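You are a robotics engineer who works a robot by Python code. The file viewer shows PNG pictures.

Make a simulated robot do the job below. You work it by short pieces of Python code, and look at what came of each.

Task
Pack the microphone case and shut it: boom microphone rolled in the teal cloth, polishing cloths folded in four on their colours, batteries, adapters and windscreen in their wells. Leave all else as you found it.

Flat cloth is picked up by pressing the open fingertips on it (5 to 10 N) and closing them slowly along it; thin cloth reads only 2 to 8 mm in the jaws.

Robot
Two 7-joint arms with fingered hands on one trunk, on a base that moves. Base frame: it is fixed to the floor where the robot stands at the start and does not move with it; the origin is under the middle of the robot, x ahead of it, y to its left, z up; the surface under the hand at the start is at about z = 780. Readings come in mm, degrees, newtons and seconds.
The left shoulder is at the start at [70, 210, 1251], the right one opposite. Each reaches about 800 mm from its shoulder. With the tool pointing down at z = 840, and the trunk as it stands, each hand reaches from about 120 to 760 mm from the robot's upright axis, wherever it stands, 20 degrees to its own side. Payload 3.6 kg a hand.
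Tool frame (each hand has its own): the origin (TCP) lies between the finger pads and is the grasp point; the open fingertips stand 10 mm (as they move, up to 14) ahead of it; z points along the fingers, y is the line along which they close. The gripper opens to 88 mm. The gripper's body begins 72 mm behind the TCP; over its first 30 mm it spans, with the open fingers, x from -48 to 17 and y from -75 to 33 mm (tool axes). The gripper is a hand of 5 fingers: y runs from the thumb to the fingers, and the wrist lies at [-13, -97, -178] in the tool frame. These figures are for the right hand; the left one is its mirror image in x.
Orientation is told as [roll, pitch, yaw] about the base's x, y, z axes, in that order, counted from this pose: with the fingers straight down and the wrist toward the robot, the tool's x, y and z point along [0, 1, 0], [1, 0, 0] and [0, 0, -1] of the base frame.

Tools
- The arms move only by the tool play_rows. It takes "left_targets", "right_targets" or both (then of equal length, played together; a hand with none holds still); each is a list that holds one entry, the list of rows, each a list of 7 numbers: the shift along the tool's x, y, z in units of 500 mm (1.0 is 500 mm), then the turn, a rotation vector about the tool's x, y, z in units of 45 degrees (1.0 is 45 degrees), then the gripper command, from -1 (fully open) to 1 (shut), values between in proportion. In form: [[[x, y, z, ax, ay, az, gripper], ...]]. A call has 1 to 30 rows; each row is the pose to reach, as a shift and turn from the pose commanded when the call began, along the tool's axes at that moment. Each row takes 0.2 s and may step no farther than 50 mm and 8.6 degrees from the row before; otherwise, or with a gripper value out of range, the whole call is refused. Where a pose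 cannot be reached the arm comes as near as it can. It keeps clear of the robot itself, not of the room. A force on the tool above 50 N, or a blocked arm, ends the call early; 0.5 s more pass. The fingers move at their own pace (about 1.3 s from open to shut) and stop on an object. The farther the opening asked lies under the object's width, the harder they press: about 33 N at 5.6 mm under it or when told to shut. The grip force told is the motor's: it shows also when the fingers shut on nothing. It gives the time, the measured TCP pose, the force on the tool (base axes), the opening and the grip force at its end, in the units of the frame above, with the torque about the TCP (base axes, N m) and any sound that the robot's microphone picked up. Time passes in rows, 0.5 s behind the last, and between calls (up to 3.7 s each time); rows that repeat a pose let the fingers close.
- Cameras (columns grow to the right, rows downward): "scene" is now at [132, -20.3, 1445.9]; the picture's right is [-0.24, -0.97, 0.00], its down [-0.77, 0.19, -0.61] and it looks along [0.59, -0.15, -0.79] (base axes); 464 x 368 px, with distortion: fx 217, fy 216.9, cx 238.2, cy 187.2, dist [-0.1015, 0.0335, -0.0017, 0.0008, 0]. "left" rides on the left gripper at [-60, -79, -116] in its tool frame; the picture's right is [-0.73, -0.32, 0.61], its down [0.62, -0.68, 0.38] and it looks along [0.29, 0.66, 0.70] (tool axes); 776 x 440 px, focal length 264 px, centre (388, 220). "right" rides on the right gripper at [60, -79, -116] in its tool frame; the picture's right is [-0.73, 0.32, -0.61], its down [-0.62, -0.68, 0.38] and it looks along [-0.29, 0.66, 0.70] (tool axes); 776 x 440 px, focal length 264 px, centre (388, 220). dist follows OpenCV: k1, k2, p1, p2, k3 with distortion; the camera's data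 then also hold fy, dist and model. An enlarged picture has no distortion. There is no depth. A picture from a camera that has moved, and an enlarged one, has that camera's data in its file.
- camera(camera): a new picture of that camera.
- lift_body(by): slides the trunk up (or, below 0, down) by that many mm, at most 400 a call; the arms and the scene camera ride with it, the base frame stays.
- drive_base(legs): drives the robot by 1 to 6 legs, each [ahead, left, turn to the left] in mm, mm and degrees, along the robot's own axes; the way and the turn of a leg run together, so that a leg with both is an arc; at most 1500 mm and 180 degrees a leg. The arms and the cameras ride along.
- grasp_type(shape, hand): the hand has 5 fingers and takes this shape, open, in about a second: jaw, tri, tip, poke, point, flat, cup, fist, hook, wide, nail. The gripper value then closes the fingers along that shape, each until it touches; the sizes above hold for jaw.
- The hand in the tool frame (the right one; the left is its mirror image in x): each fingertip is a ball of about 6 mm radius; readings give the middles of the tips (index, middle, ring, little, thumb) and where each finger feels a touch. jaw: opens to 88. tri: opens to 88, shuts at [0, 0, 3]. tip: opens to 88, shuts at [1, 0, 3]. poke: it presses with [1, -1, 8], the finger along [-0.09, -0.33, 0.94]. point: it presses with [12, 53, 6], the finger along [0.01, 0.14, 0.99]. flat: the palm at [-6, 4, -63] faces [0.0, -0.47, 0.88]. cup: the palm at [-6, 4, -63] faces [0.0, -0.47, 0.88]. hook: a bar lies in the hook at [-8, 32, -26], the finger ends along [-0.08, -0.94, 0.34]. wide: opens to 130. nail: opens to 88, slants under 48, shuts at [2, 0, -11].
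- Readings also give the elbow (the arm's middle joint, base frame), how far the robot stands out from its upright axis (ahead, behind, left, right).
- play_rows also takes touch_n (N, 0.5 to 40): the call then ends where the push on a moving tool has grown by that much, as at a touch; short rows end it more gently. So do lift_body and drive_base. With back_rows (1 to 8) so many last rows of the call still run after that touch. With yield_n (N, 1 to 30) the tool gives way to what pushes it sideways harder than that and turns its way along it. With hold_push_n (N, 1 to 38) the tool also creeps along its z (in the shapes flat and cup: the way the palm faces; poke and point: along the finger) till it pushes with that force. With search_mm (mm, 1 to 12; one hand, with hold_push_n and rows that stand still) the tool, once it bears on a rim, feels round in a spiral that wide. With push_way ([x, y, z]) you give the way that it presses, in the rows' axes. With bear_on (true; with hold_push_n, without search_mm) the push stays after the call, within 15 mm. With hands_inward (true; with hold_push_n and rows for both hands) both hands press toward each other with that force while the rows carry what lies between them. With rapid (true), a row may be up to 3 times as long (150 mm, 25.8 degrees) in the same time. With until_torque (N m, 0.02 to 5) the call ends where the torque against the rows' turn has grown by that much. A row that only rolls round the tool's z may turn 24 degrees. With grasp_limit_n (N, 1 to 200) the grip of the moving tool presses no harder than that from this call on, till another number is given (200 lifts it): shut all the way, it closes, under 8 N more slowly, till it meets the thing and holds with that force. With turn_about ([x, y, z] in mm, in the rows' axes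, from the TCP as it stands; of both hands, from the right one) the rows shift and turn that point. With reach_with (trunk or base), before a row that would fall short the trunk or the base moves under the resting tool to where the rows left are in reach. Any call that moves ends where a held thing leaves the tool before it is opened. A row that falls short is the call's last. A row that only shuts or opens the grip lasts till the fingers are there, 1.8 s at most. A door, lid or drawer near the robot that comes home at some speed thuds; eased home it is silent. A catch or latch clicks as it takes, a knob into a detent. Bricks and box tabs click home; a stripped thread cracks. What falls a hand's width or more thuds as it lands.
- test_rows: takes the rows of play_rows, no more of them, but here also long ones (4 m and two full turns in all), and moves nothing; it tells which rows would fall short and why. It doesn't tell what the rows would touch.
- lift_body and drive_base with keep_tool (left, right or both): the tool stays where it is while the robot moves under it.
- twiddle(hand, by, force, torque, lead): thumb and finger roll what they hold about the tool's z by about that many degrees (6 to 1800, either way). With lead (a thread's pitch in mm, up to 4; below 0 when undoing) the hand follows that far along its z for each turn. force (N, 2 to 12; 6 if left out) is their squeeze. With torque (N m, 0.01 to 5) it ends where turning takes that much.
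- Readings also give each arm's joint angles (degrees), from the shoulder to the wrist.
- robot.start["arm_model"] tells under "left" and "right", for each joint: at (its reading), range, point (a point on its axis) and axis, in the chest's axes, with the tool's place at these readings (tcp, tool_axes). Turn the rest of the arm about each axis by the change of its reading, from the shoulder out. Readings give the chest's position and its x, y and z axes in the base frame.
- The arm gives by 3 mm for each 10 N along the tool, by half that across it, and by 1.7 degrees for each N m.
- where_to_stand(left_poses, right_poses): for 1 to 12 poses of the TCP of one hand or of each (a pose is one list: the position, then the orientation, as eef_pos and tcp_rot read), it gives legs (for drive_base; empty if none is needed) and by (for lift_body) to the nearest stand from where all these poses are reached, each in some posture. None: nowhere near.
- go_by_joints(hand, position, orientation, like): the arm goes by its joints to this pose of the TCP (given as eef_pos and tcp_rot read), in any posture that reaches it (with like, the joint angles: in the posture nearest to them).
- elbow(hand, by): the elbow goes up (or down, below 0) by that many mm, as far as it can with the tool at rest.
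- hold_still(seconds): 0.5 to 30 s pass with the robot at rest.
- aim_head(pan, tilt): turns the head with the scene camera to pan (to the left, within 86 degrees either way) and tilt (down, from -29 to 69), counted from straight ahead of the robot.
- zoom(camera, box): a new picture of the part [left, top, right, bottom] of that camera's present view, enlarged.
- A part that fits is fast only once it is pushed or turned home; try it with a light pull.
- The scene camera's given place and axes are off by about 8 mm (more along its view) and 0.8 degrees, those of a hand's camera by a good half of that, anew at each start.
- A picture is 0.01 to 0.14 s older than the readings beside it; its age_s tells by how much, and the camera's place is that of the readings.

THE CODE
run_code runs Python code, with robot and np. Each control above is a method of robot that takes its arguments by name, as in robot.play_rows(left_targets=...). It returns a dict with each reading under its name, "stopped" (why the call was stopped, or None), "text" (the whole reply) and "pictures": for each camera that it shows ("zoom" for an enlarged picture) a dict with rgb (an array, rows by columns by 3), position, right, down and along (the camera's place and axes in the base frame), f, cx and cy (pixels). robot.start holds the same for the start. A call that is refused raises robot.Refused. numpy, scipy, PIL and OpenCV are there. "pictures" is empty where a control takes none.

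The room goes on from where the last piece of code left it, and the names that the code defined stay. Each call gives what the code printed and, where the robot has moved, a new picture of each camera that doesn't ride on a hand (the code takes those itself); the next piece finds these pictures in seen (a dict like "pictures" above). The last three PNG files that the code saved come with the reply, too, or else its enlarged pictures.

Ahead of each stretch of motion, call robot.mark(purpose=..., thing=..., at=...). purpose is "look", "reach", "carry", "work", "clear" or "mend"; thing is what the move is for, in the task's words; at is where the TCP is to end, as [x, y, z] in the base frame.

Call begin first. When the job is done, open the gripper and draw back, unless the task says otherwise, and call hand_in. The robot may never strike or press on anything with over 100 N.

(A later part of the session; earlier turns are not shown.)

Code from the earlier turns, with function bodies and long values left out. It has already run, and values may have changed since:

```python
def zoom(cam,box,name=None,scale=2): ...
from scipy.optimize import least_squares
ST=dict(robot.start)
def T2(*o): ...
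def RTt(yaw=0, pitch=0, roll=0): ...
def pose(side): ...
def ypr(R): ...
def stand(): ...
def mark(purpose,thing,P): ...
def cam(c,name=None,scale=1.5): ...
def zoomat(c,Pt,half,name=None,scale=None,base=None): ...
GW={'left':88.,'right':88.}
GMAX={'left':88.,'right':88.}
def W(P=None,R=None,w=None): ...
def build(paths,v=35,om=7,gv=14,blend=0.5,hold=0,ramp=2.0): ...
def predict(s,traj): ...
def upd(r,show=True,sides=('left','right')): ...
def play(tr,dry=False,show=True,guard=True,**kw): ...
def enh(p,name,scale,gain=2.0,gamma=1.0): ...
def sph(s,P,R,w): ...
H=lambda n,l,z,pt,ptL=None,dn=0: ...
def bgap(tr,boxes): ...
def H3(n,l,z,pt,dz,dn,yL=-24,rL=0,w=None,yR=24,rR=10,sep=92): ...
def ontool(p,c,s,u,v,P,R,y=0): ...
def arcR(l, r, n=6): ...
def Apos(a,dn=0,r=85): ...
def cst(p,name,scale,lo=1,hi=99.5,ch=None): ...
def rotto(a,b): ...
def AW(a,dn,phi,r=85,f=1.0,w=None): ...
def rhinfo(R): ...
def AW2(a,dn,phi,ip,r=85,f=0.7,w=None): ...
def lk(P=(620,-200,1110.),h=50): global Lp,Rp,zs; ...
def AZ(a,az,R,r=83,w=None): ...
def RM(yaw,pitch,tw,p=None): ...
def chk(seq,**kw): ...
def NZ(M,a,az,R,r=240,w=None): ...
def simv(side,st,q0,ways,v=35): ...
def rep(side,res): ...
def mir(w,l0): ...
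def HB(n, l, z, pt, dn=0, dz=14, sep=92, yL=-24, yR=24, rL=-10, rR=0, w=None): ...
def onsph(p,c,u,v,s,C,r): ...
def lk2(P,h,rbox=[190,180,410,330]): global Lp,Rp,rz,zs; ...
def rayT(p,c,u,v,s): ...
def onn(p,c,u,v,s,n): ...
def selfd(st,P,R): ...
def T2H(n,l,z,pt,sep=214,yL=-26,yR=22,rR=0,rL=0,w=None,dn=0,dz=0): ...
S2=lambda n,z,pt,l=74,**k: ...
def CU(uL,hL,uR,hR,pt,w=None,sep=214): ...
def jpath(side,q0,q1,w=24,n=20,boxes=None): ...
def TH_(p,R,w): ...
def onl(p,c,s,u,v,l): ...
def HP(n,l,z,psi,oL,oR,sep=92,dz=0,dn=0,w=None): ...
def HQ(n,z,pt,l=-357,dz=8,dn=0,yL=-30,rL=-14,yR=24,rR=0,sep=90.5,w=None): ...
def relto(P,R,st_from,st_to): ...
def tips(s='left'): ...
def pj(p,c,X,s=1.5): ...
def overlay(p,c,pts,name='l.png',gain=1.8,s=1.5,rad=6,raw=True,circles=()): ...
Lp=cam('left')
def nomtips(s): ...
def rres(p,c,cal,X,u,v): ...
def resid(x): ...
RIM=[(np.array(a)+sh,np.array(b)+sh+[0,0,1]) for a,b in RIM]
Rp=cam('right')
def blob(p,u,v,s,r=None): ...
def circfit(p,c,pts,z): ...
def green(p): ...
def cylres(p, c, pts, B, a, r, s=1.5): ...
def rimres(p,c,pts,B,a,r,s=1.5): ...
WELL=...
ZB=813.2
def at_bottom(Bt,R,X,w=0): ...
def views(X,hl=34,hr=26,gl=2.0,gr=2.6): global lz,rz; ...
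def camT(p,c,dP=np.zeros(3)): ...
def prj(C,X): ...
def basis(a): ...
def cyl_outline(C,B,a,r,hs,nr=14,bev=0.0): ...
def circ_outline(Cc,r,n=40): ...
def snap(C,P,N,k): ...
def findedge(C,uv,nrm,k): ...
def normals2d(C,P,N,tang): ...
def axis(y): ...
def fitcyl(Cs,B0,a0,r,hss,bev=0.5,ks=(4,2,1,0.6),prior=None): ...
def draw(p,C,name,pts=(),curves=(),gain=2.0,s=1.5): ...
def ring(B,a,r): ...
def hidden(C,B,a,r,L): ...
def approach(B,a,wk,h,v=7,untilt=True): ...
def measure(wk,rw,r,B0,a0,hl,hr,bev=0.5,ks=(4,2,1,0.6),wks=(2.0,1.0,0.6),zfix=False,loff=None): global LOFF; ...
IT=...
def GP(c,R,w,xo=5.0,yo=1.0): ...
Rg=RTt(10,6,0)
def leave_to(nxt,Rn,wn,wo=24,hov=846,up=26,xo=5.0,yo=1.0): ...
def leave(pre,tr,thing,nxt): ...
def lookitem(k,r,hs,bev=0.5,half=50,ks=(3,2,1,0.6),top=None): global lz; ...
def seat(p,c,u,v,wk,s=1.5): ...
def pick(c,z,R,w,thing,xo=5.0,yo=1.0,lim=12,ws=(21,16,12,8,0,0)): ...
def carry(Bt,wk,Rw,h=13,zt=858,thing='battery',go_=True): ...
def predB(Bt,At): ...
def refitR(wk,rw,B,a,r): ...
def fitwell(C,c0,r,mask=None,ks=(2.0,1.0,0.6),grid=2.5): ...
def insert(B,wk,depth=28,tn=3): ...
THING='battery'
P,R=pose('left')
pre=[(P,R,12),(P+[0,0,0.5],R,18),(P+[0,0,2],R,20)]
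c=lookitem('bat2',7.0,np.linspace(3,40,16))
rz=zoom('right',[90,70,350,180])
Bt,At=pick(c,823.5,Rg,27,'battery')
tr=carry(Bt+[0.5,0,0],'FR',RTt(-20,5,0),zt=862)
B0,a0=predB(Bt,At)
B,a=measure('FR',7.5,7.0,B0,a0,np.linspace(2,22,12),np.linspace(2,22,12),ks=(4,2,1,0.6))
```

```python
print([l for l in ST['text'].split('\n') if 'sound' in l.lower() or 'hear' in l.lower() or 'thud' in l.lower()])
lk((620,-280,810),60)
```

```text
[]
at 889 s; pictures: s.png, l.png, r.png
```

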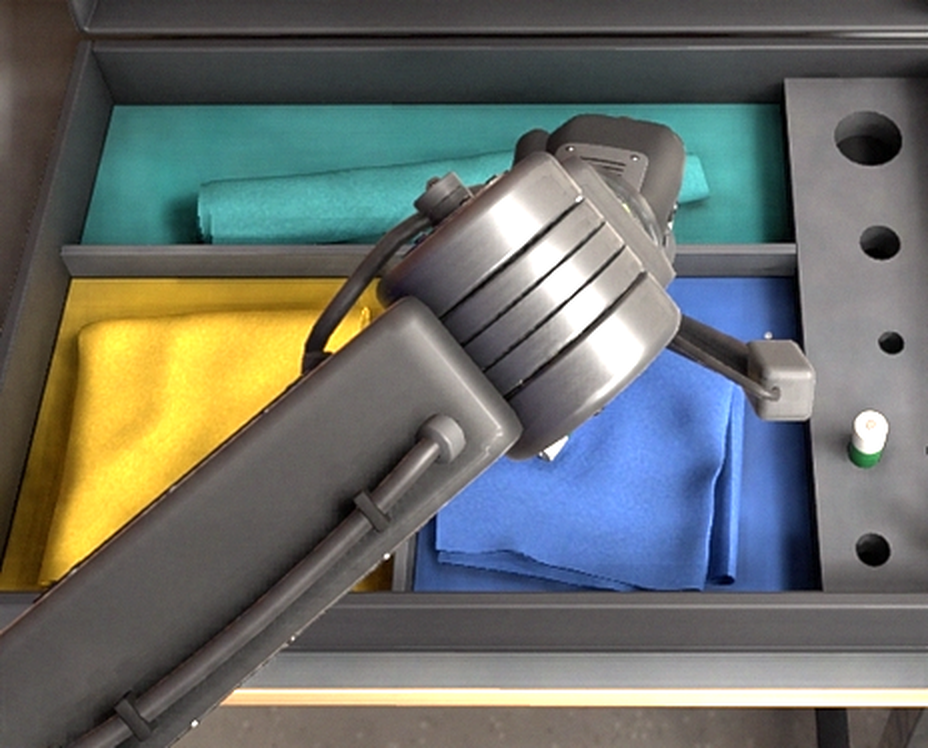

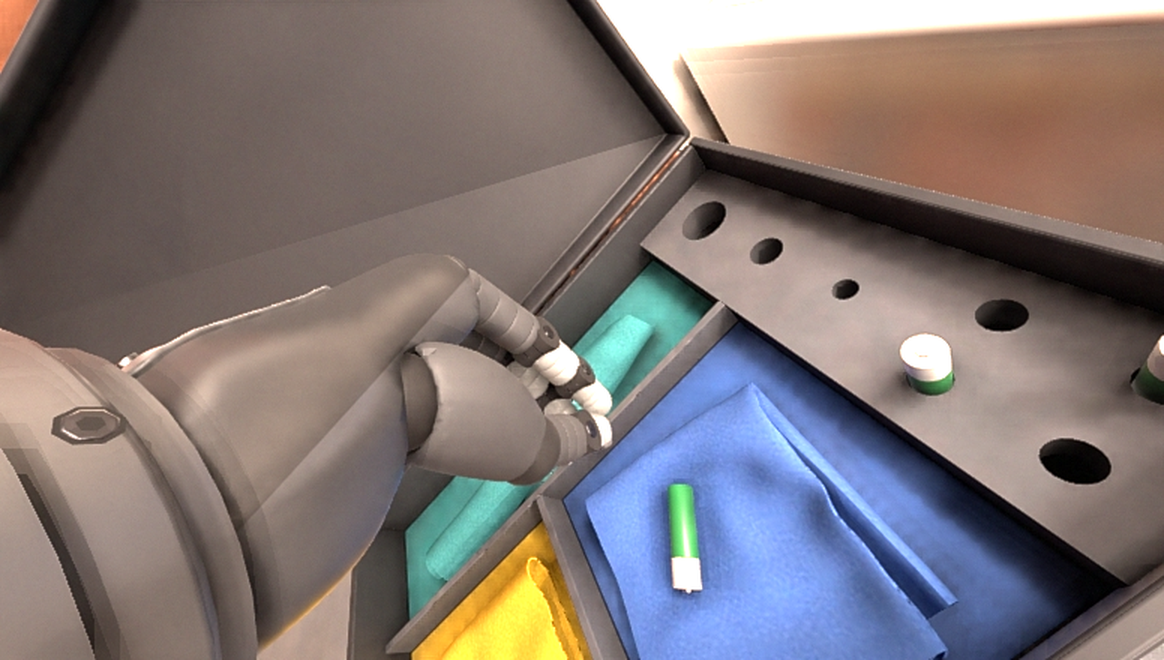

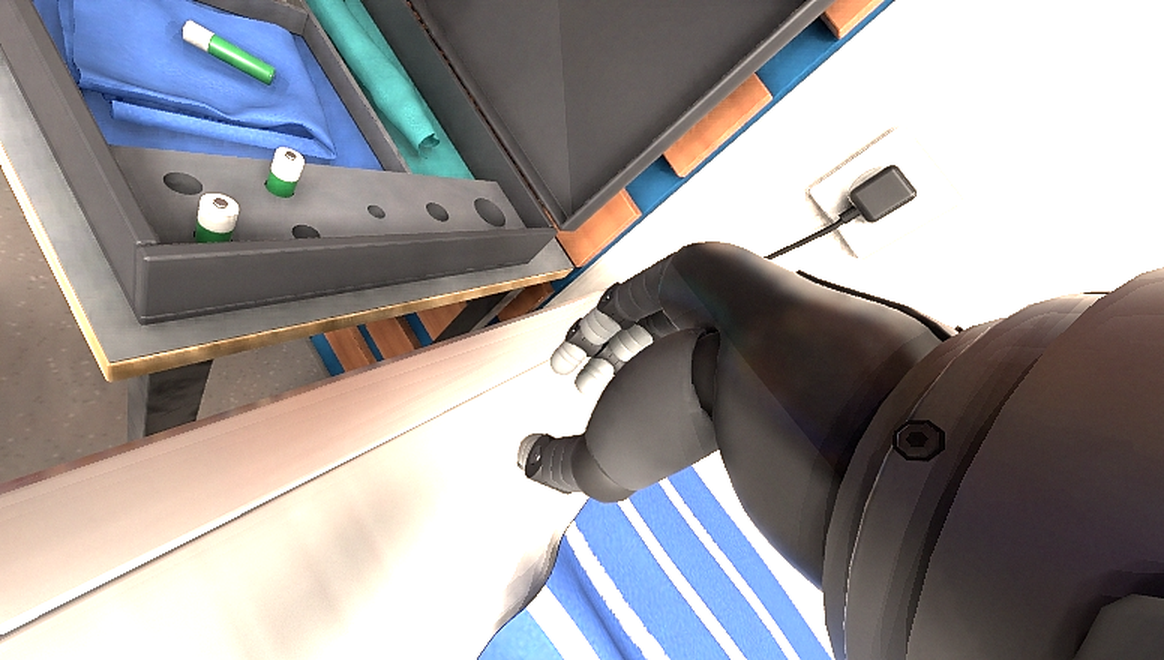

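```python
g0,e0=T2((Lp,'left',1.5,681,489),(Rp,'right',1.5,270,75));g1,e1=T2((Lp,'left',1.5,688,590),(Rp,'right',1.5,184,30));print(g0.round(1),e0,g1.round(1),e1,np.linalg.norm(g0-g1).round(1),np.degrees(np.arctan2(*(g0-g1)[[1,0]])).round(1))
mark('mend','battery',pose('left')[0])
upd(robot.grasp_type(shape='tip',hand='left'),True,('left',));GW['left']=88;print(ST['left_fingertips'],GMAX)
P,R=pose('left');play({'left':[(P,R,26)]});print(ST['left_fingertips'])
Lp=cam('left');enh(Lp,'l.png',1.5,2);Rp=cam('right');enh(Rp,'r.png',1.5,2)
```

```text
[ 619.  -341.   804.1] [0.0, 0.0] [ 579.8 -313.3  802.3] [0.7, 0.7] 48.0 -35.2
 t=889.4 L P [ 611.7 -356.3  910.1] ypr [-10.1   5.5   0.5] w 79.5 gf 0.1 F [-1.3  0.8  0.5] elb [ 315. -102. 1032.] sw 24 q [8, 17, -32, 108, -9, -72, 42]
[[-1.3, 47.5, 2.3], [7.3, -3.9, -38.2], [21.6, -7.2, -44.3], [30.0, -8.9, -48.9], [-0.1, -47.8, 1.8]] {'left': 88.0, 'right': 88.0}
  extra {'left_mean force': [0.04, 0.09, -0.13], 'right_mean force': [-0.06, -0.04, -0.1]}
 t=892.2 L P [ 611.3 -355.   910.7] ypr [-10.1   5.5   0.5] w 25.5 gf 0.0 F [0.5 0.5 0.4] elb [ 313. -100. 1034.] sw 24 q [8, 17, -32, 108, -9, -72, 42]
[[-0.9, 18.9, 3.1], [7.2, -2.9, -38.1], [20.9, -6.4, -46.0], [30.1, -7.1, -51.7], [0.1, -19.2, 3.0]]
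at 892 s; pictures: scene, l.png, r.png
```

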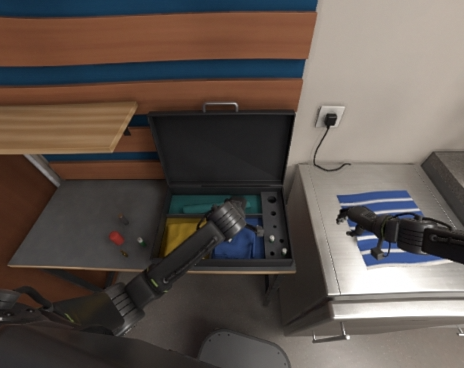

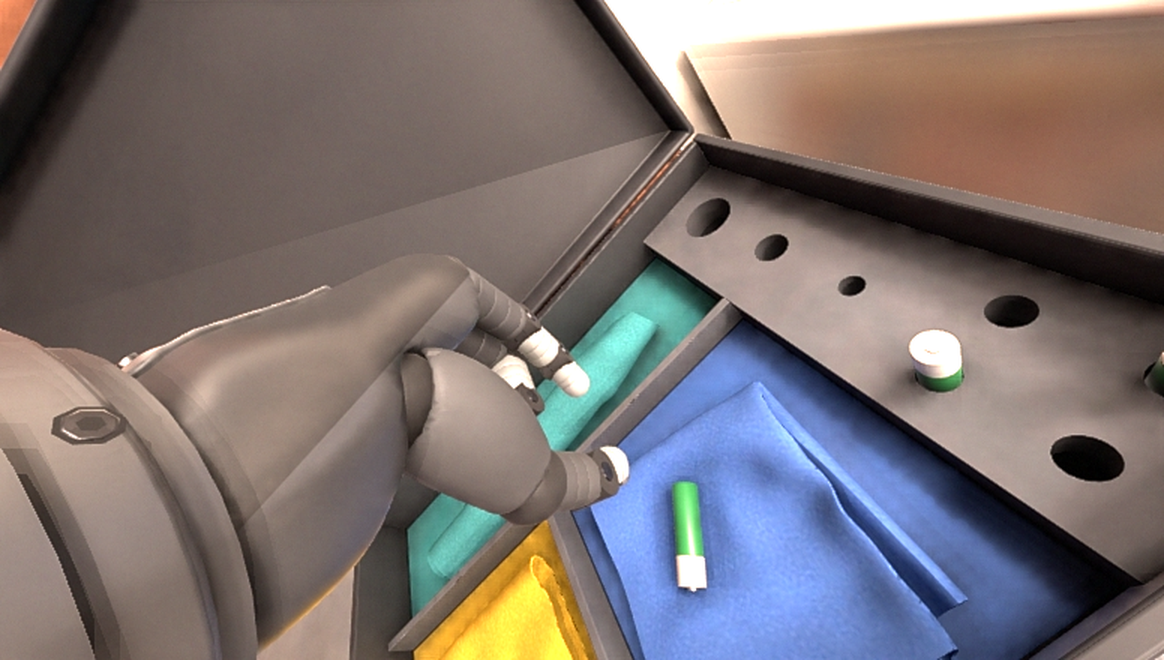

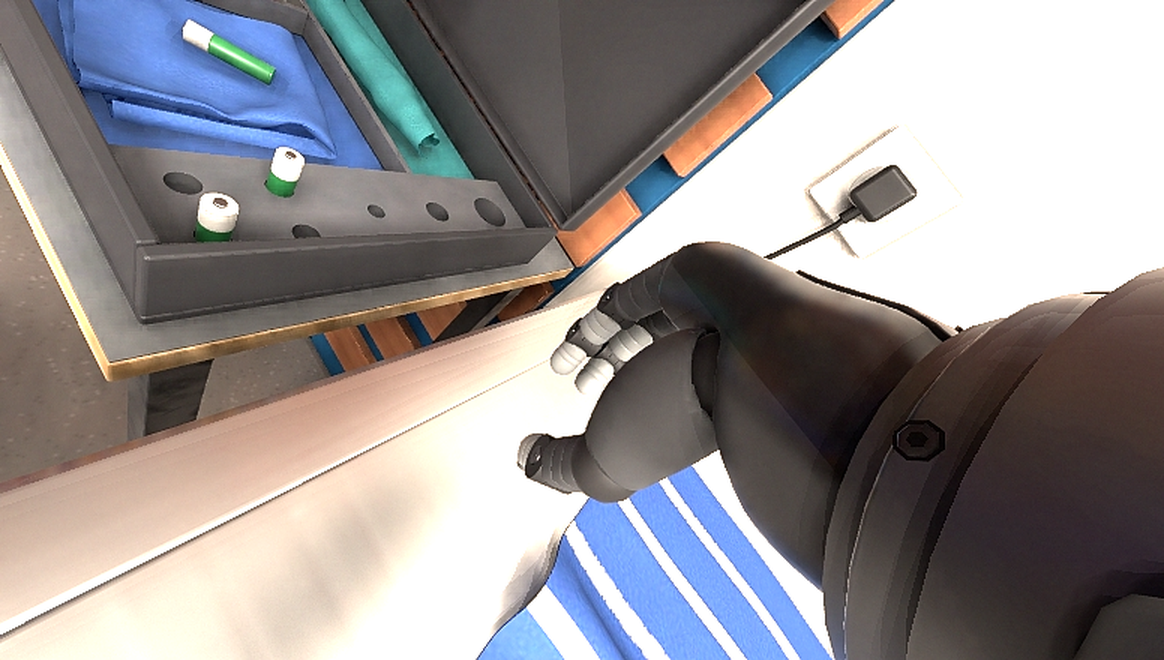

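```python
sph_jaw=sph;SHAPE={'left':'tip','right':'jaw'}
def sph(s,P,R,w):
    if SHAPE[s]!='tip': return sph_jaw(s,P,R,w)
    m=np.array([-1,1,1.]) if s=='left' else np.ones(3);h=w/2
    S=[((1,6+h,3),6.5),((2,19+h*.9,-3),8),((-23,12,-30),10),((-36,12,-36),10),((0,-6-h,3),6.5),((2,28+h*.55,-22),10),((-16,24,-30),12),((-34,22,-38),12),
       ((0,15,-72),20),((-30,15,-76),20),((0,-24-h*.5,-32),14),((0,-42,-75),22),((-13,-25,-100),36),((-13,-60,-125),42),((-13,-97,-178),55),((60,-85,-122),27),((0,-15-h*.9,-6),8.5)]
    return np.array([P+R@(np.array(p)*m) for p,r in S]),np.array([r for p,r in S])
def TP(c,R,w): return W(np.array(c,float)-R@np.array([-0.4,0,3.]),R,w)
d=(g0-g1);d[2]=0;d/=np.linalg.norm(d);pc=g1+8.5*d;pc[2]=803.5;psi=np.degrees(np.arctan2(d[1],d[0]))-90;print(pc.round(1),psi)
Rp_=RTt(psi,0,38)
ways=[TP((600,-335,890),RTt(-70,2,20),22),TP(pc+[0,0,45],Rp_,22),TP(pc+[0,0,16],Rp_,22),TP(pc,Rp_,22)]
tr=build({'left':ways},v=20,om=7.5,hold=1);chk(tr);print(bgap(tr,RIM));o=predict('left',tr['left']);q1=o[-1,5:]
print(o[::3,5:].round())
for yw in (-20,10,35):
    Ri=RTt(yw,0,-52);print(yw)
    res=simv('left',stand(),q1,[TP(pc+[0,0,80],Rp_,0),TP((560,-380,905),RTt((psi+yw)/2,0,-7),0),TP((530,-461,890),Ri,0),TP((530,-461,842),Ri,0)]);rep('left',res)
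    print('  ',bgap({'left':[TP((530,-461,840),Ri,20)]},RIM+[((568,-468,813),(582,-454,840)),((523,-504,813),(537,-490,840))]))
```

```text
[ 586.8 -318.2  803.5] -125.22218773053172
n 22 hgap (221, 0, (15, 15))
  left err 0.2 elb [ 411.    7. 1130.   88.] q [  32.   46.  -75.   80.  121.  -25. -139.] qmin [   8.   18.  -98.   80.   -8.  -72. -139.] qmax [ 51.  53. -33. 109. 121.  -8.  41.]
{'left': (12.4, 20.0, 3.0, 10.0)}
[[   8.   18.  -33.  108.   -8.  -72.   41.]
 [   9.   27.  -37.  109.    1.  -63.   28.]
 [  14.   36.  -44.  109.   13.  -53.   12.]
 [  20.   43.  -53.  107.   26.  -43.   -8.]
 [  28.   50.  -67.  103.   43.  -25.  -33.]
 [  51.   53.  -98.   95.  108.   -8. -103.]
 [  34.   48.  -78.   85.  118.  -24. -133.]
 [  32.   46.  -75.   80.  121.  -25. -139.]]
-20
   l err 0.0 marg 35.0 [ 433.   36. 1184.   94.] [  45.   54.  -86.   97.  110.  -21. -116.]
   l err 0.0 marg 42.0 [ 477.  -20. 1192.   88.] [ 57.  44. -92. 100.  66. -34.   3.]
   l err 0.0 marg 44.0 [ 355.  -38. 1066.   51.] [ 15.  32. -55.  96.  36. -19.  60.]
   l err 0.0 marg 49.0 [ 363.  -52. 1064.   55.] [ 18.  30. -62.  85.  40. -10.  56.]
   {'left': (0.8, 0.0, 0.0, 16.0)}
10
   l err 0.0 marg 35.0 [ 433.   36. 1184.   94.] [  45.   54.  -86.   97.  110.  -21. -116.]
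   l err 0.0 marg 36.0 [ 437.  -11. 1142.   72.] [ 39.  43. -72. 105.  44. -45.  22.]
   l err 0.0 marg 30.0 [ 206. -120. 1020.    1.] [-11.   7. -30. 103. -16. -31.  84.]
   l err 0.0 marg 28.0 [ 205. -133. 1019.   -2.] [-11.   5. -28.  92. -20. -21.  86.]
   {'left': (-1.9, 0.0, 0.0, 16.0)}
35
   l err 0.0 marg 35.0 [ 433.   36. 1184.   94.] [  45.   54.  -86.   97.  110.  -21. -116.]
   l err 0.0 marg 26.0 [ 397.  -20. 1100.   57.] [ 25.  38. -56. 109.  30. -55.  30.]
   l err 0.0 marg 8.0 [ 133. -221. 1042.  -36.] [-21. -15. -23.  99. -61. -33. 111.]
   l err 0.0 marg 6.0 [ 143. -228. 1041.  -38.] [-19. -17. -19.  88. -73. -26. 124.]
   {'left': (-3.7, 0.0, 0.0, 3.0)}
at 892 s; pictures: none, as the robot has not moved
```

```python
ways=[TP((600,-335,890),RTt(-70,2,20),22),TP(pc+[0,0,48],Rp_,22),TP(pc+[0,0,17],Rp_,22)]
tr=build({'left':ways},v=20,om=7,hold=1)
mark('mend','battery',TP(pc,Rp_,22)[0]);play(tr)
print(tips().round(1))
lz=zoomat('left',(g0+g1)/2,60);overlay(lz,'left',tips()[[0,4]],raw=False)
rz=zoomat('right',(g0+g1)/2+[0,0,8],70);overlay(rz,'right',tips()[[0,4]],'r.png',gain=2.2,raw=False)
```

```text
t=896.8 L P [ 586.6 -317.9  822.8] ypr [-125.1    0.4   38.1] w 25.1 gf 0.1 F [ 0.1  0.8 -0.4] elb [ 404.    7. 1138.] sw 87 q [31, 48, -73, 84, 116, -25, -133]
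[[ 578.1 -332.5  819.3]
 [ 574.2 -304.   858. ]
 [ 579.5 -306.   873.4]
 [ 584.2 -307.   882. ]
 [ 598.2 -304.2  821.3]]
at 897 s; pictures: scene, l.png, r.png
```

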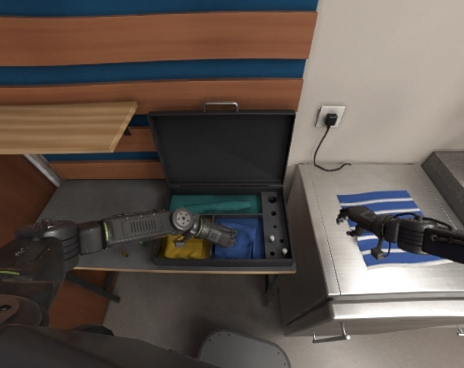

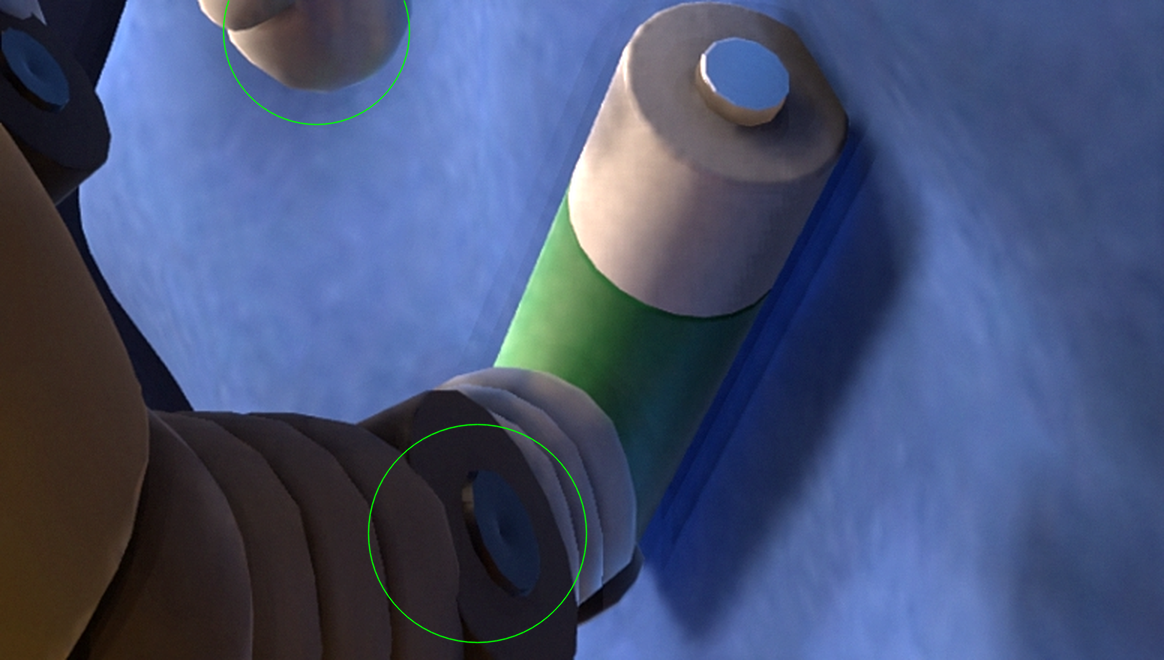

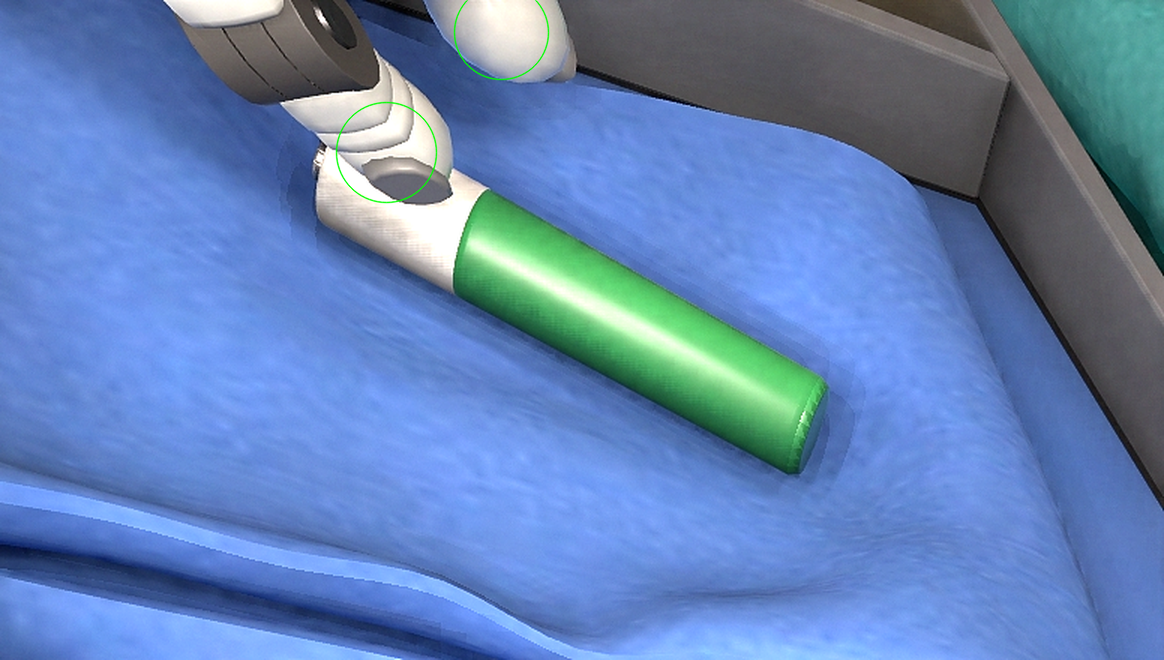

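```python
print(ST['left_fingertips'])
lz=zoom('left',[350,215,500,325]);overlay(lz,'left',tips()[[0,4]],raw=False)
CL,CR=camT(lz,'left'),camT(rz,'right')
print(prj(CL,[g1,g0])*1.5,prj(CR,[g1,g0])*1.5)
```

```text
[[-1.1, 16.8, 3.7], [7.5, -4.0, -38.9], [21.3, -5.3, -47.6], [30.1, -7.1, -51.7], [0.4, -17.9, 2.1]]
[[576.7 320.1]
 [445.7 574.2]] [[324.8 169.7]
 [796.2 418. ]]
at 897 s; pictures: l.png
```

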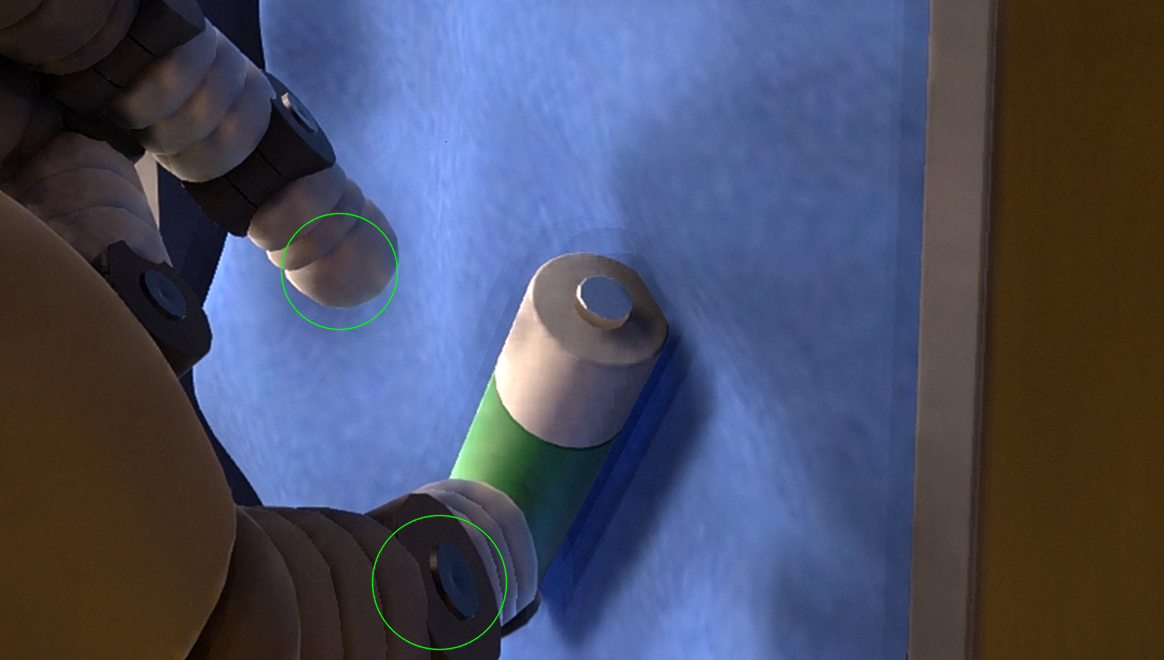

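```python
ti=T2((lz,'left',1.5,342,251),(rz,'right',1.5,394,152));tt=T2((lz,'left',1.5,470,547),(rz,'right',1.5,511,31));nb=T2((lz,'left',1.5,603,298),(rz,'right',1.5,317,160));print(ti,tt,nb)
def fitlying(x0):
    def f(y):
        a=np.array([np.cos(y[3]),np.sin(y[3]),y[4]]);a/=np.linalg.norm(a)
        return np.r_[cylres(lz,'left',[(530,280),(495,375),(451,480),(665,350),(612,445),(545,565)],y[:3],a,7),cylres(rz,'right',[(488,190),(650,280),(822,378),(325,222),(457,292),(620,382),(790,472)],y[:3],a,7),
                     rimres(lz,'left',[(560,256),(600,254),(645,280),(668,325),(640,361),(580,358),(540,325)],y[:3],a,6.8)]
    s=least_squares(f,x0);return s.x,s.fun
x,fu=fitlying(np.r_[g1,np.radians(-35),0]);print(x[:3].round(1),np.degrees(x[3:]).round(1),fu.round(1))
a_=np.array([np.cos(x[3]),np.sin(x[3]),x[4]]);tgt=x[:3]+7*a_;mid=(ti[0]+tt[0])/2;print('target',tgt.round(1),'tips mid',mid.round(1),'delta',(tgt-mid).round(1),'tip line',(tt[0]-ti[0]).round(1))
```

```text
(array([ 577.3, -333.3,  819.4]), [1.3, 1.3]) (array([ 597.4, -304. ,  819.9]), [2.5, 2.5]) (array([ 578.6, -311.4,  801.2]), [1.4, 1.4])
[ 577.3 -309.1  802.2] [-34.8   0.1] [-0.1 -0.5 -0.5  0.  -0.2 -0.6 -0.4 -0.2 -0.3 -0.3 -0.4 -0.1 -0.3 -0.2 -0.1 -0.3 -0.2 -0.4 -0.2 -0.1]
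target [ 583.1 -313.1  802.2] tips mid [ 587.4 -318.7  819.6] delta [ -4.3   5.5 -17.4] tip line [20.1 29.3  0.5]
at 897 s; pictures: none, as the robot has not moved
```

```python
P,R=pose('left');D=np.array([-2.7,3.7,-17.3])
tr={'left':[(P+D*np.array([min(1,2*t),min(1,2*t),t]),R,22) for t in (0.2,0.45,0.7,0.88,1,1)]}
mark('mend','battery',P+D);r=play(tr,touch_n=3)
if not r['stopped']:
    P,R=pose('left');play({'left':[(P,R,w) for w in (17,14,11,6,0,0)]},grasp_limit_n=7)
print(ST['left_fingertips'])
lz=zoom('left',[350,215,500,325]);enh(lz,'l.png',1.5,2.0)
rz=zoomat('right',(g0+g1)/2+[0,0,8],70);enh(rz,'r.png',1.5,2.2)
```

```text
t=898.3 L P [ 583.  -314.4  804.4] ypr [-125.1    0.3   38.1] w 25.1 gf 0.1 F [ 0.7 -0.1 -0.9] elb [ 400.    1. 1124.] sw 86 q [28, 46, -71, 81, 117, -26, -138]
  extra {'left_mean force': [-0.03, 0.13, 0.06], 'right_mean force': [0.06, -0.02, 0.03]}
 t=900.9 L P [ 583.1 -314.4  804.4] ypr [-125.1    0.3   38.1] w 12.8 gf 7.2 F [-0.5 -0.2  0.3] elb [ 400.    1. 1124.] sw 86 q [28, 46, -71, 81, 117, -26, -138]
   touch left [[-0.7, 7.4, 3.3], None, None, None, [-1.3, -6.3, 3.4]]
[[0.3, 10.9, 3.1], [6.9, -3.4, -48.6], [20.5, -5.1, -54.3], [31.2, -6.2, -58.5], [0.4, -9.9, 1.4]]
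at 901 s; pictures: scene, l.png, r.png
```

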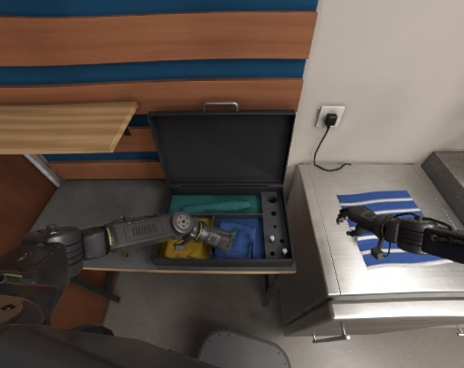

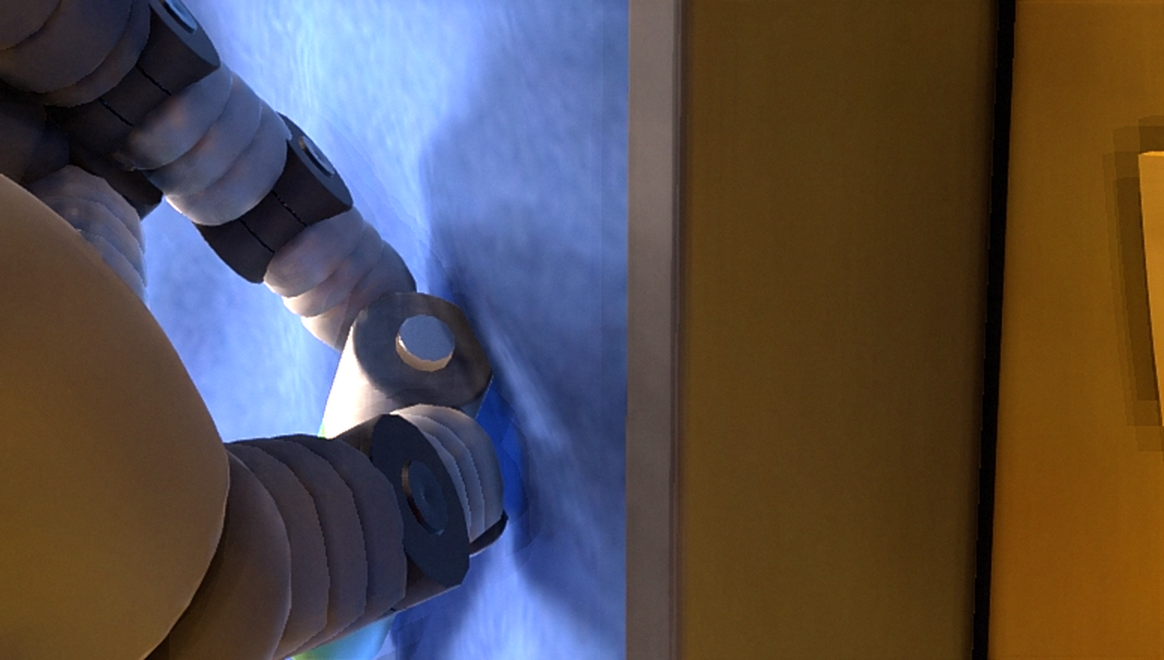

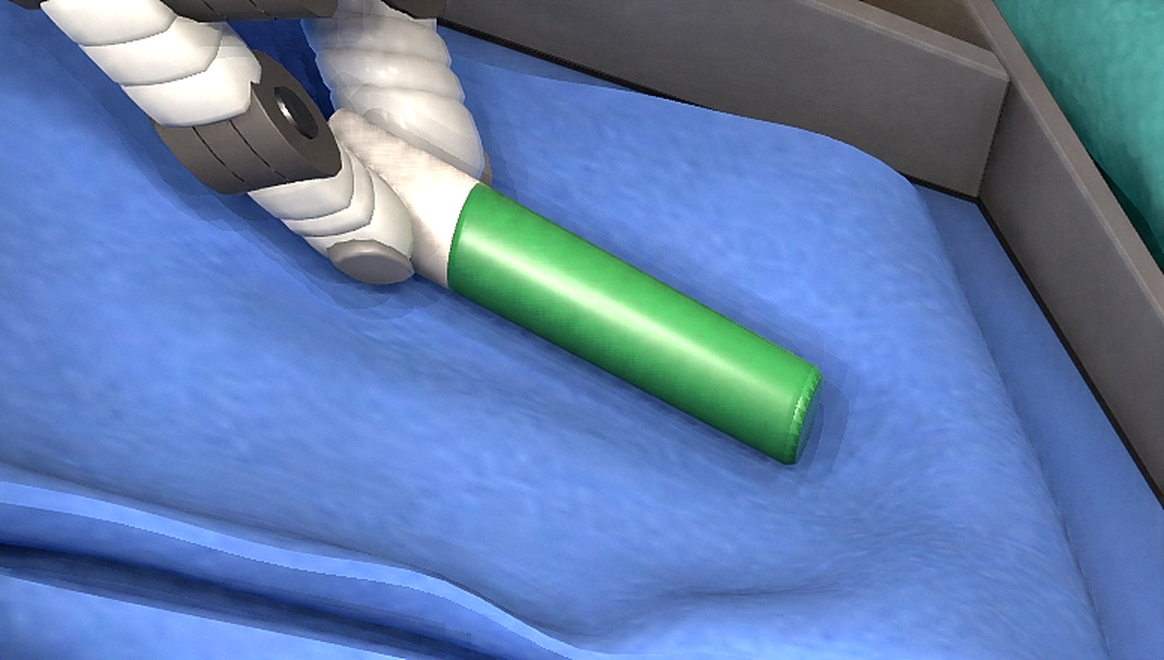

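```python
P,R=pose('left');PK=(P.copy(),R.copy())
Bt=R.T@(mid+D+42*a_-P);At=R.T@(-a_)
tr=build({'left':[W(P+[0,0,48],R,0)]},v=9,hold=1)
mark('mend','battery',P+[0,0,48]);play(tr)
B0,a0=predB(Bt,At)
lz=zoom('left',[330,235,500,375]);rz=zoomat('right',B0+a0*22-[0,0,15],110)
for p,c_,nme in((lz,'left','l.png'),(rz,'right','r.png')): draw(p,camT(p,c_),nme,[],[(ring(B0,a0,7),(255,255,0)),(ring(B0+49*a0,a0,7),(255,255,0))],2.1)
```

```text
t=903.0 L P [ 582.5 -313.7  852.6] ypr [-125.     0.2   38.2] w 12.8 gf 6.7 F [-0.   0.3 -0.6] elb [ 413.   23. 1154.] sw 91 q [35, 52, -77, 92, 113, -23, -126]
   touch left [[-1.1, 7.9, 3.1], None, None, None, [-1.7, -6.5, 3.4]]
at 903 s; pictures: scene, l.png, r.png
```

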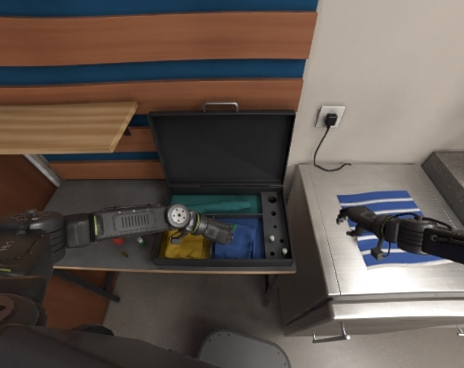

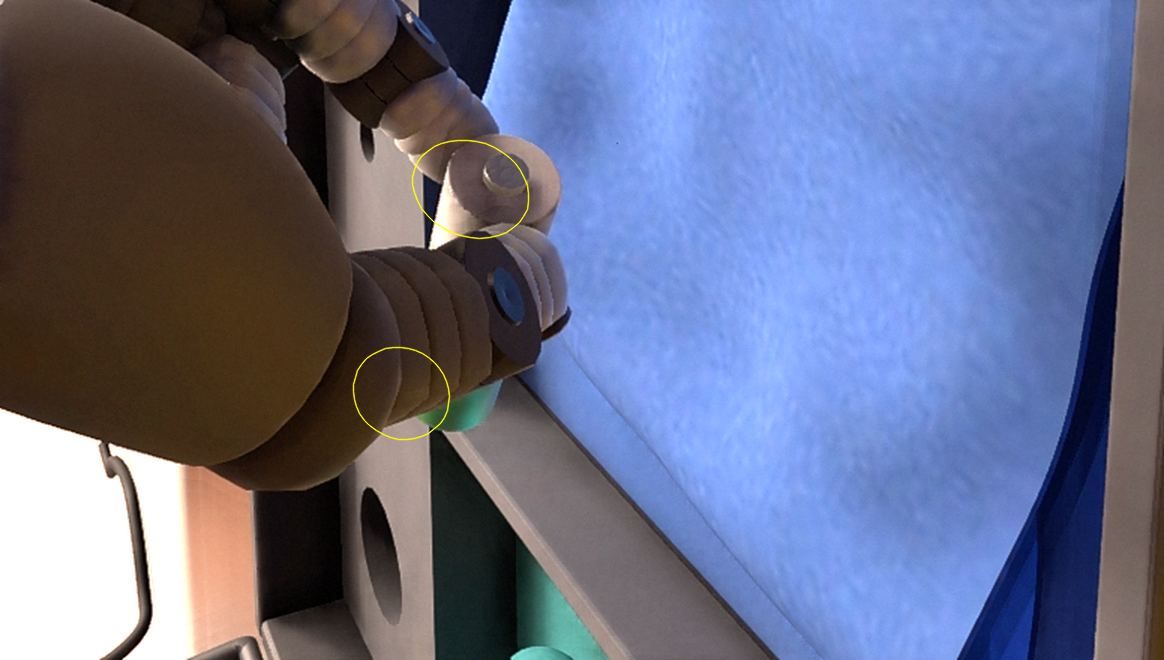

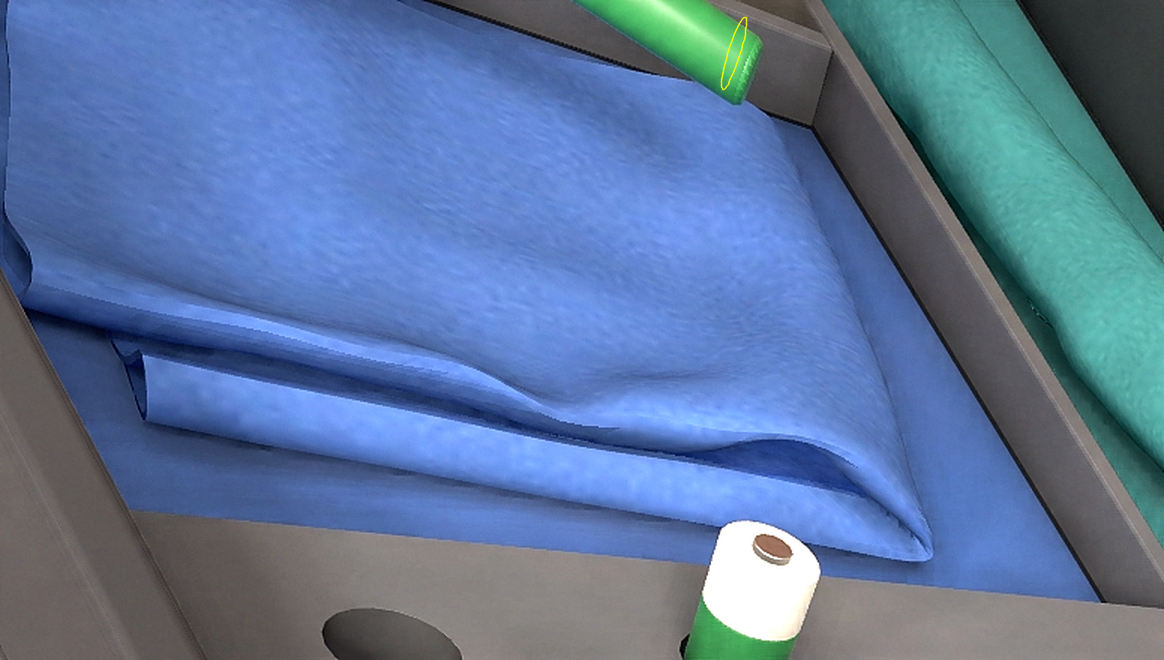

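```python
P,R=pose('left');ang=np.radians(50);At=-np.array([np.sin(ang),0,np.cos(ang)]);Bt=np.array([-1.2,0.6,3.3])-42*At
Ri=RTt(-38,0,-50);print((Ri@At).round(3))
ways=[TP((582,-325,880),RTt(-110,0,24),0),TP((565,-370,893),RTt(-76,0,-12),0),at_bottom(Bt,Ri,(538,-438,846)),at_bottom(Bt,Ri,(*WELL['NL'],828))]
tr=build({'left':ways},v=16,om=7,hold=1);chk(tr)
BAT=[((568,-468,813),(582,-454,840)),((523,-504,813),(537,-490,840))]
print(bgap(tr,RIM+BAT));print([(p+R_@Bt).round().tolist() for p,R_,w in tr['left']][::2]);print(predict('left',tr['left'])[::2,5:].round())
```

```text
[0. 0. 1.]
n 23 hgap (179, 21, (5, 0))
  left err 0.0 elb [ 438.  -45. 1121.   79.] q [ 39.  36. -82.  84. 113. -13.  -7.] qmin [  37.   36.  -98.   84.   81.  -32. -121.] qmax [ 58.  53. -79. 100. 113. -13.  -6.]
{'left': (25.3, 21.0, 6.0, 7.0)}
[[618.0, -339.0, 850.0], [619.0, -339.0, 861.0], [617.0, -342.0, 866.0], [610.0, -349.0, 863.0], [601.0, -356.0, 861.0], [591.0, -364.0, 860.0], [578.0, -379.0, 855.0], [565.0, -397.0, 851.0], [551.0, -417.0, 848.0], [538.0, -438.0, 845.0], [532.0, -457.0, 831.0], [530.0, -461.0, 828.0]]
[[  37.   53.  -79.   93.  111.  -22. -121.]
 [  51.   53.  -94.   98.   93.  -18.  -85.]
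 [  56.   52.  -97.  100.   81.  -22.  -56.]
 [  57.   49.  -95.   98.   82.  -26.  -42.]
 [  57.   47.  -94.   96.   85.  -29.  -31.]
 [  58.   44.  -93.   94.   88.  -32.  -20.]
 [  54.   44.  -91.   91.   95.  -29.  -16.]
 [  50.   43.  -88.   90.  102.  -25.  -13.]
 [  45.   42.  -85.   89.  108.  -20.   -9.]
 [  40.   40.  -82.   88.  113.  -15.   -7.]
 [  39.   37.  -82.   85.  113.  -13.   -7.]
 [  39.   36.  -82.   84.  113.  -13.   -7.]]
at 903 s; pictures: none, as the robot has not moved
```

```python
mark('mend','battery',tr['left'][-1][0]);play(tr)
B0,a0=predB(Bt,At)
views((*WELL['NL'],835),48,38)
zs=zoomat('scene',np.array((*WELL['NL'],835.)),22)
for p,c_,nme,s_ in((lz,'left','l.png',1.5),(rz,'right','r.png',1.5),(zs,'scene','s.png',2)): draw(p,camT(p,c_),nme,[],[(ring(B0,a0,7),(255,255,0)),(ring(B0+49*a0,a0,7),(255,255,0)),(ring(np.r_[WELL['NL'],ZB],np.array([0,0,1.]),7.5),(0,255,255))],2.2,s_)
```

```text
STOPPED: stopped in row 10 (left hand): the held thing left the tool; the commanded pose is now the measured one
 t=905.3 L P [ 575.  -349.1  890. ] ypr [-92.9   2.4   5.7] w 0.1 gf 0.7 F [ 0.3 -0.4  0.2] elb [ 462.   -5. 1194.] sw 92 q [55, 48, -92, 98, 81, -29, -38]
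at 905 s; pictures: scene, l.png, r.png, s.png
```

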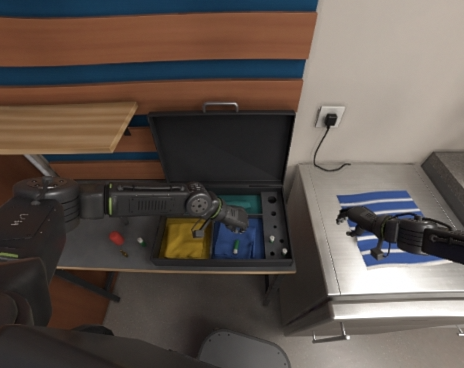

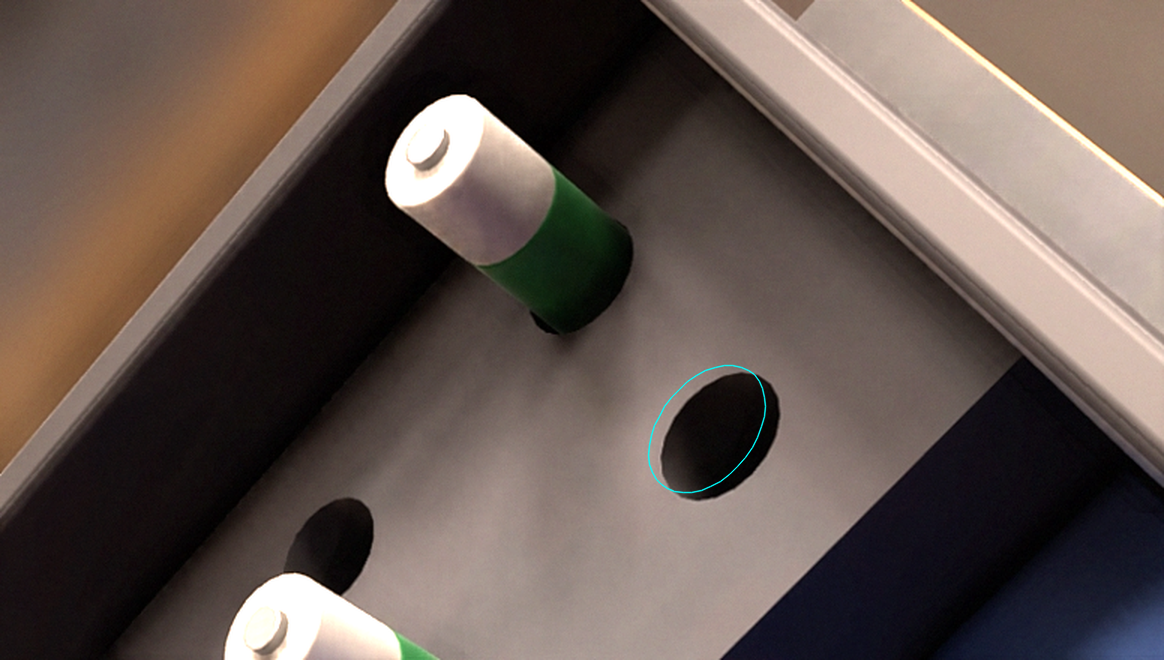

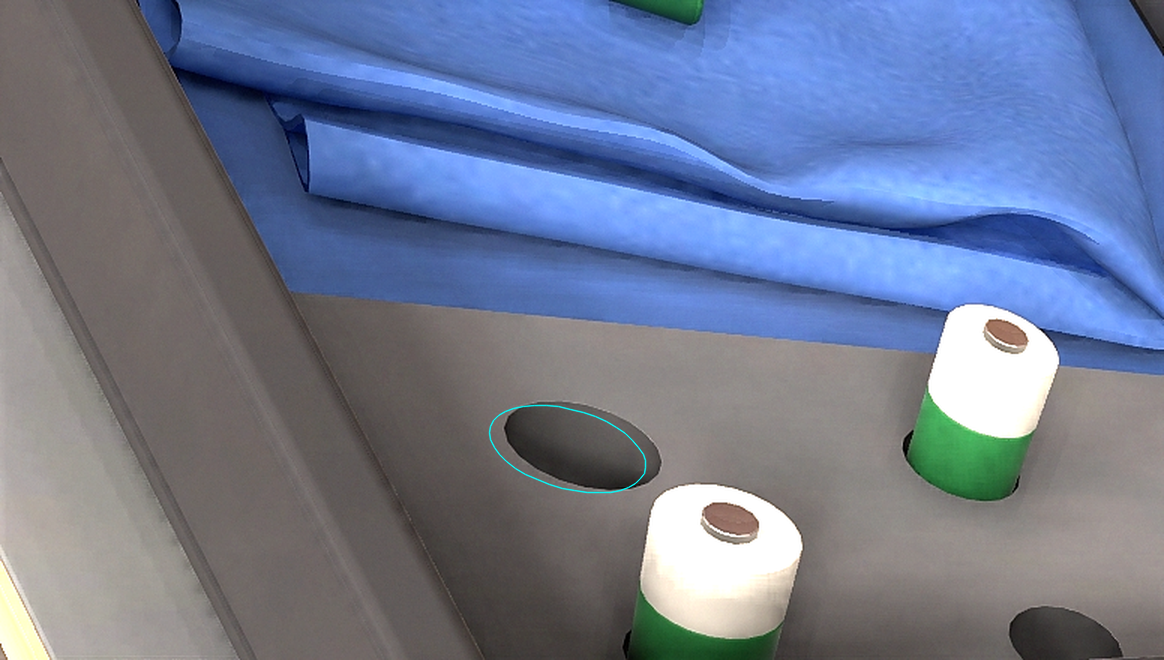

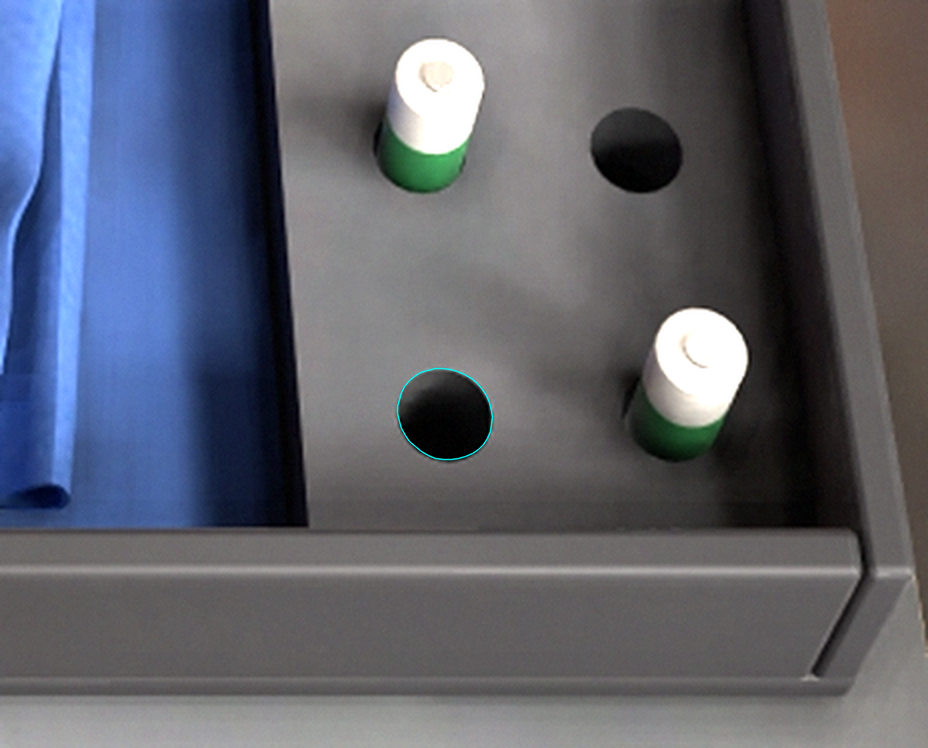

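```python
lk((590,-345,805),40)
```

```text
at 905 s; pictures: s.png, l.png, r.png
```

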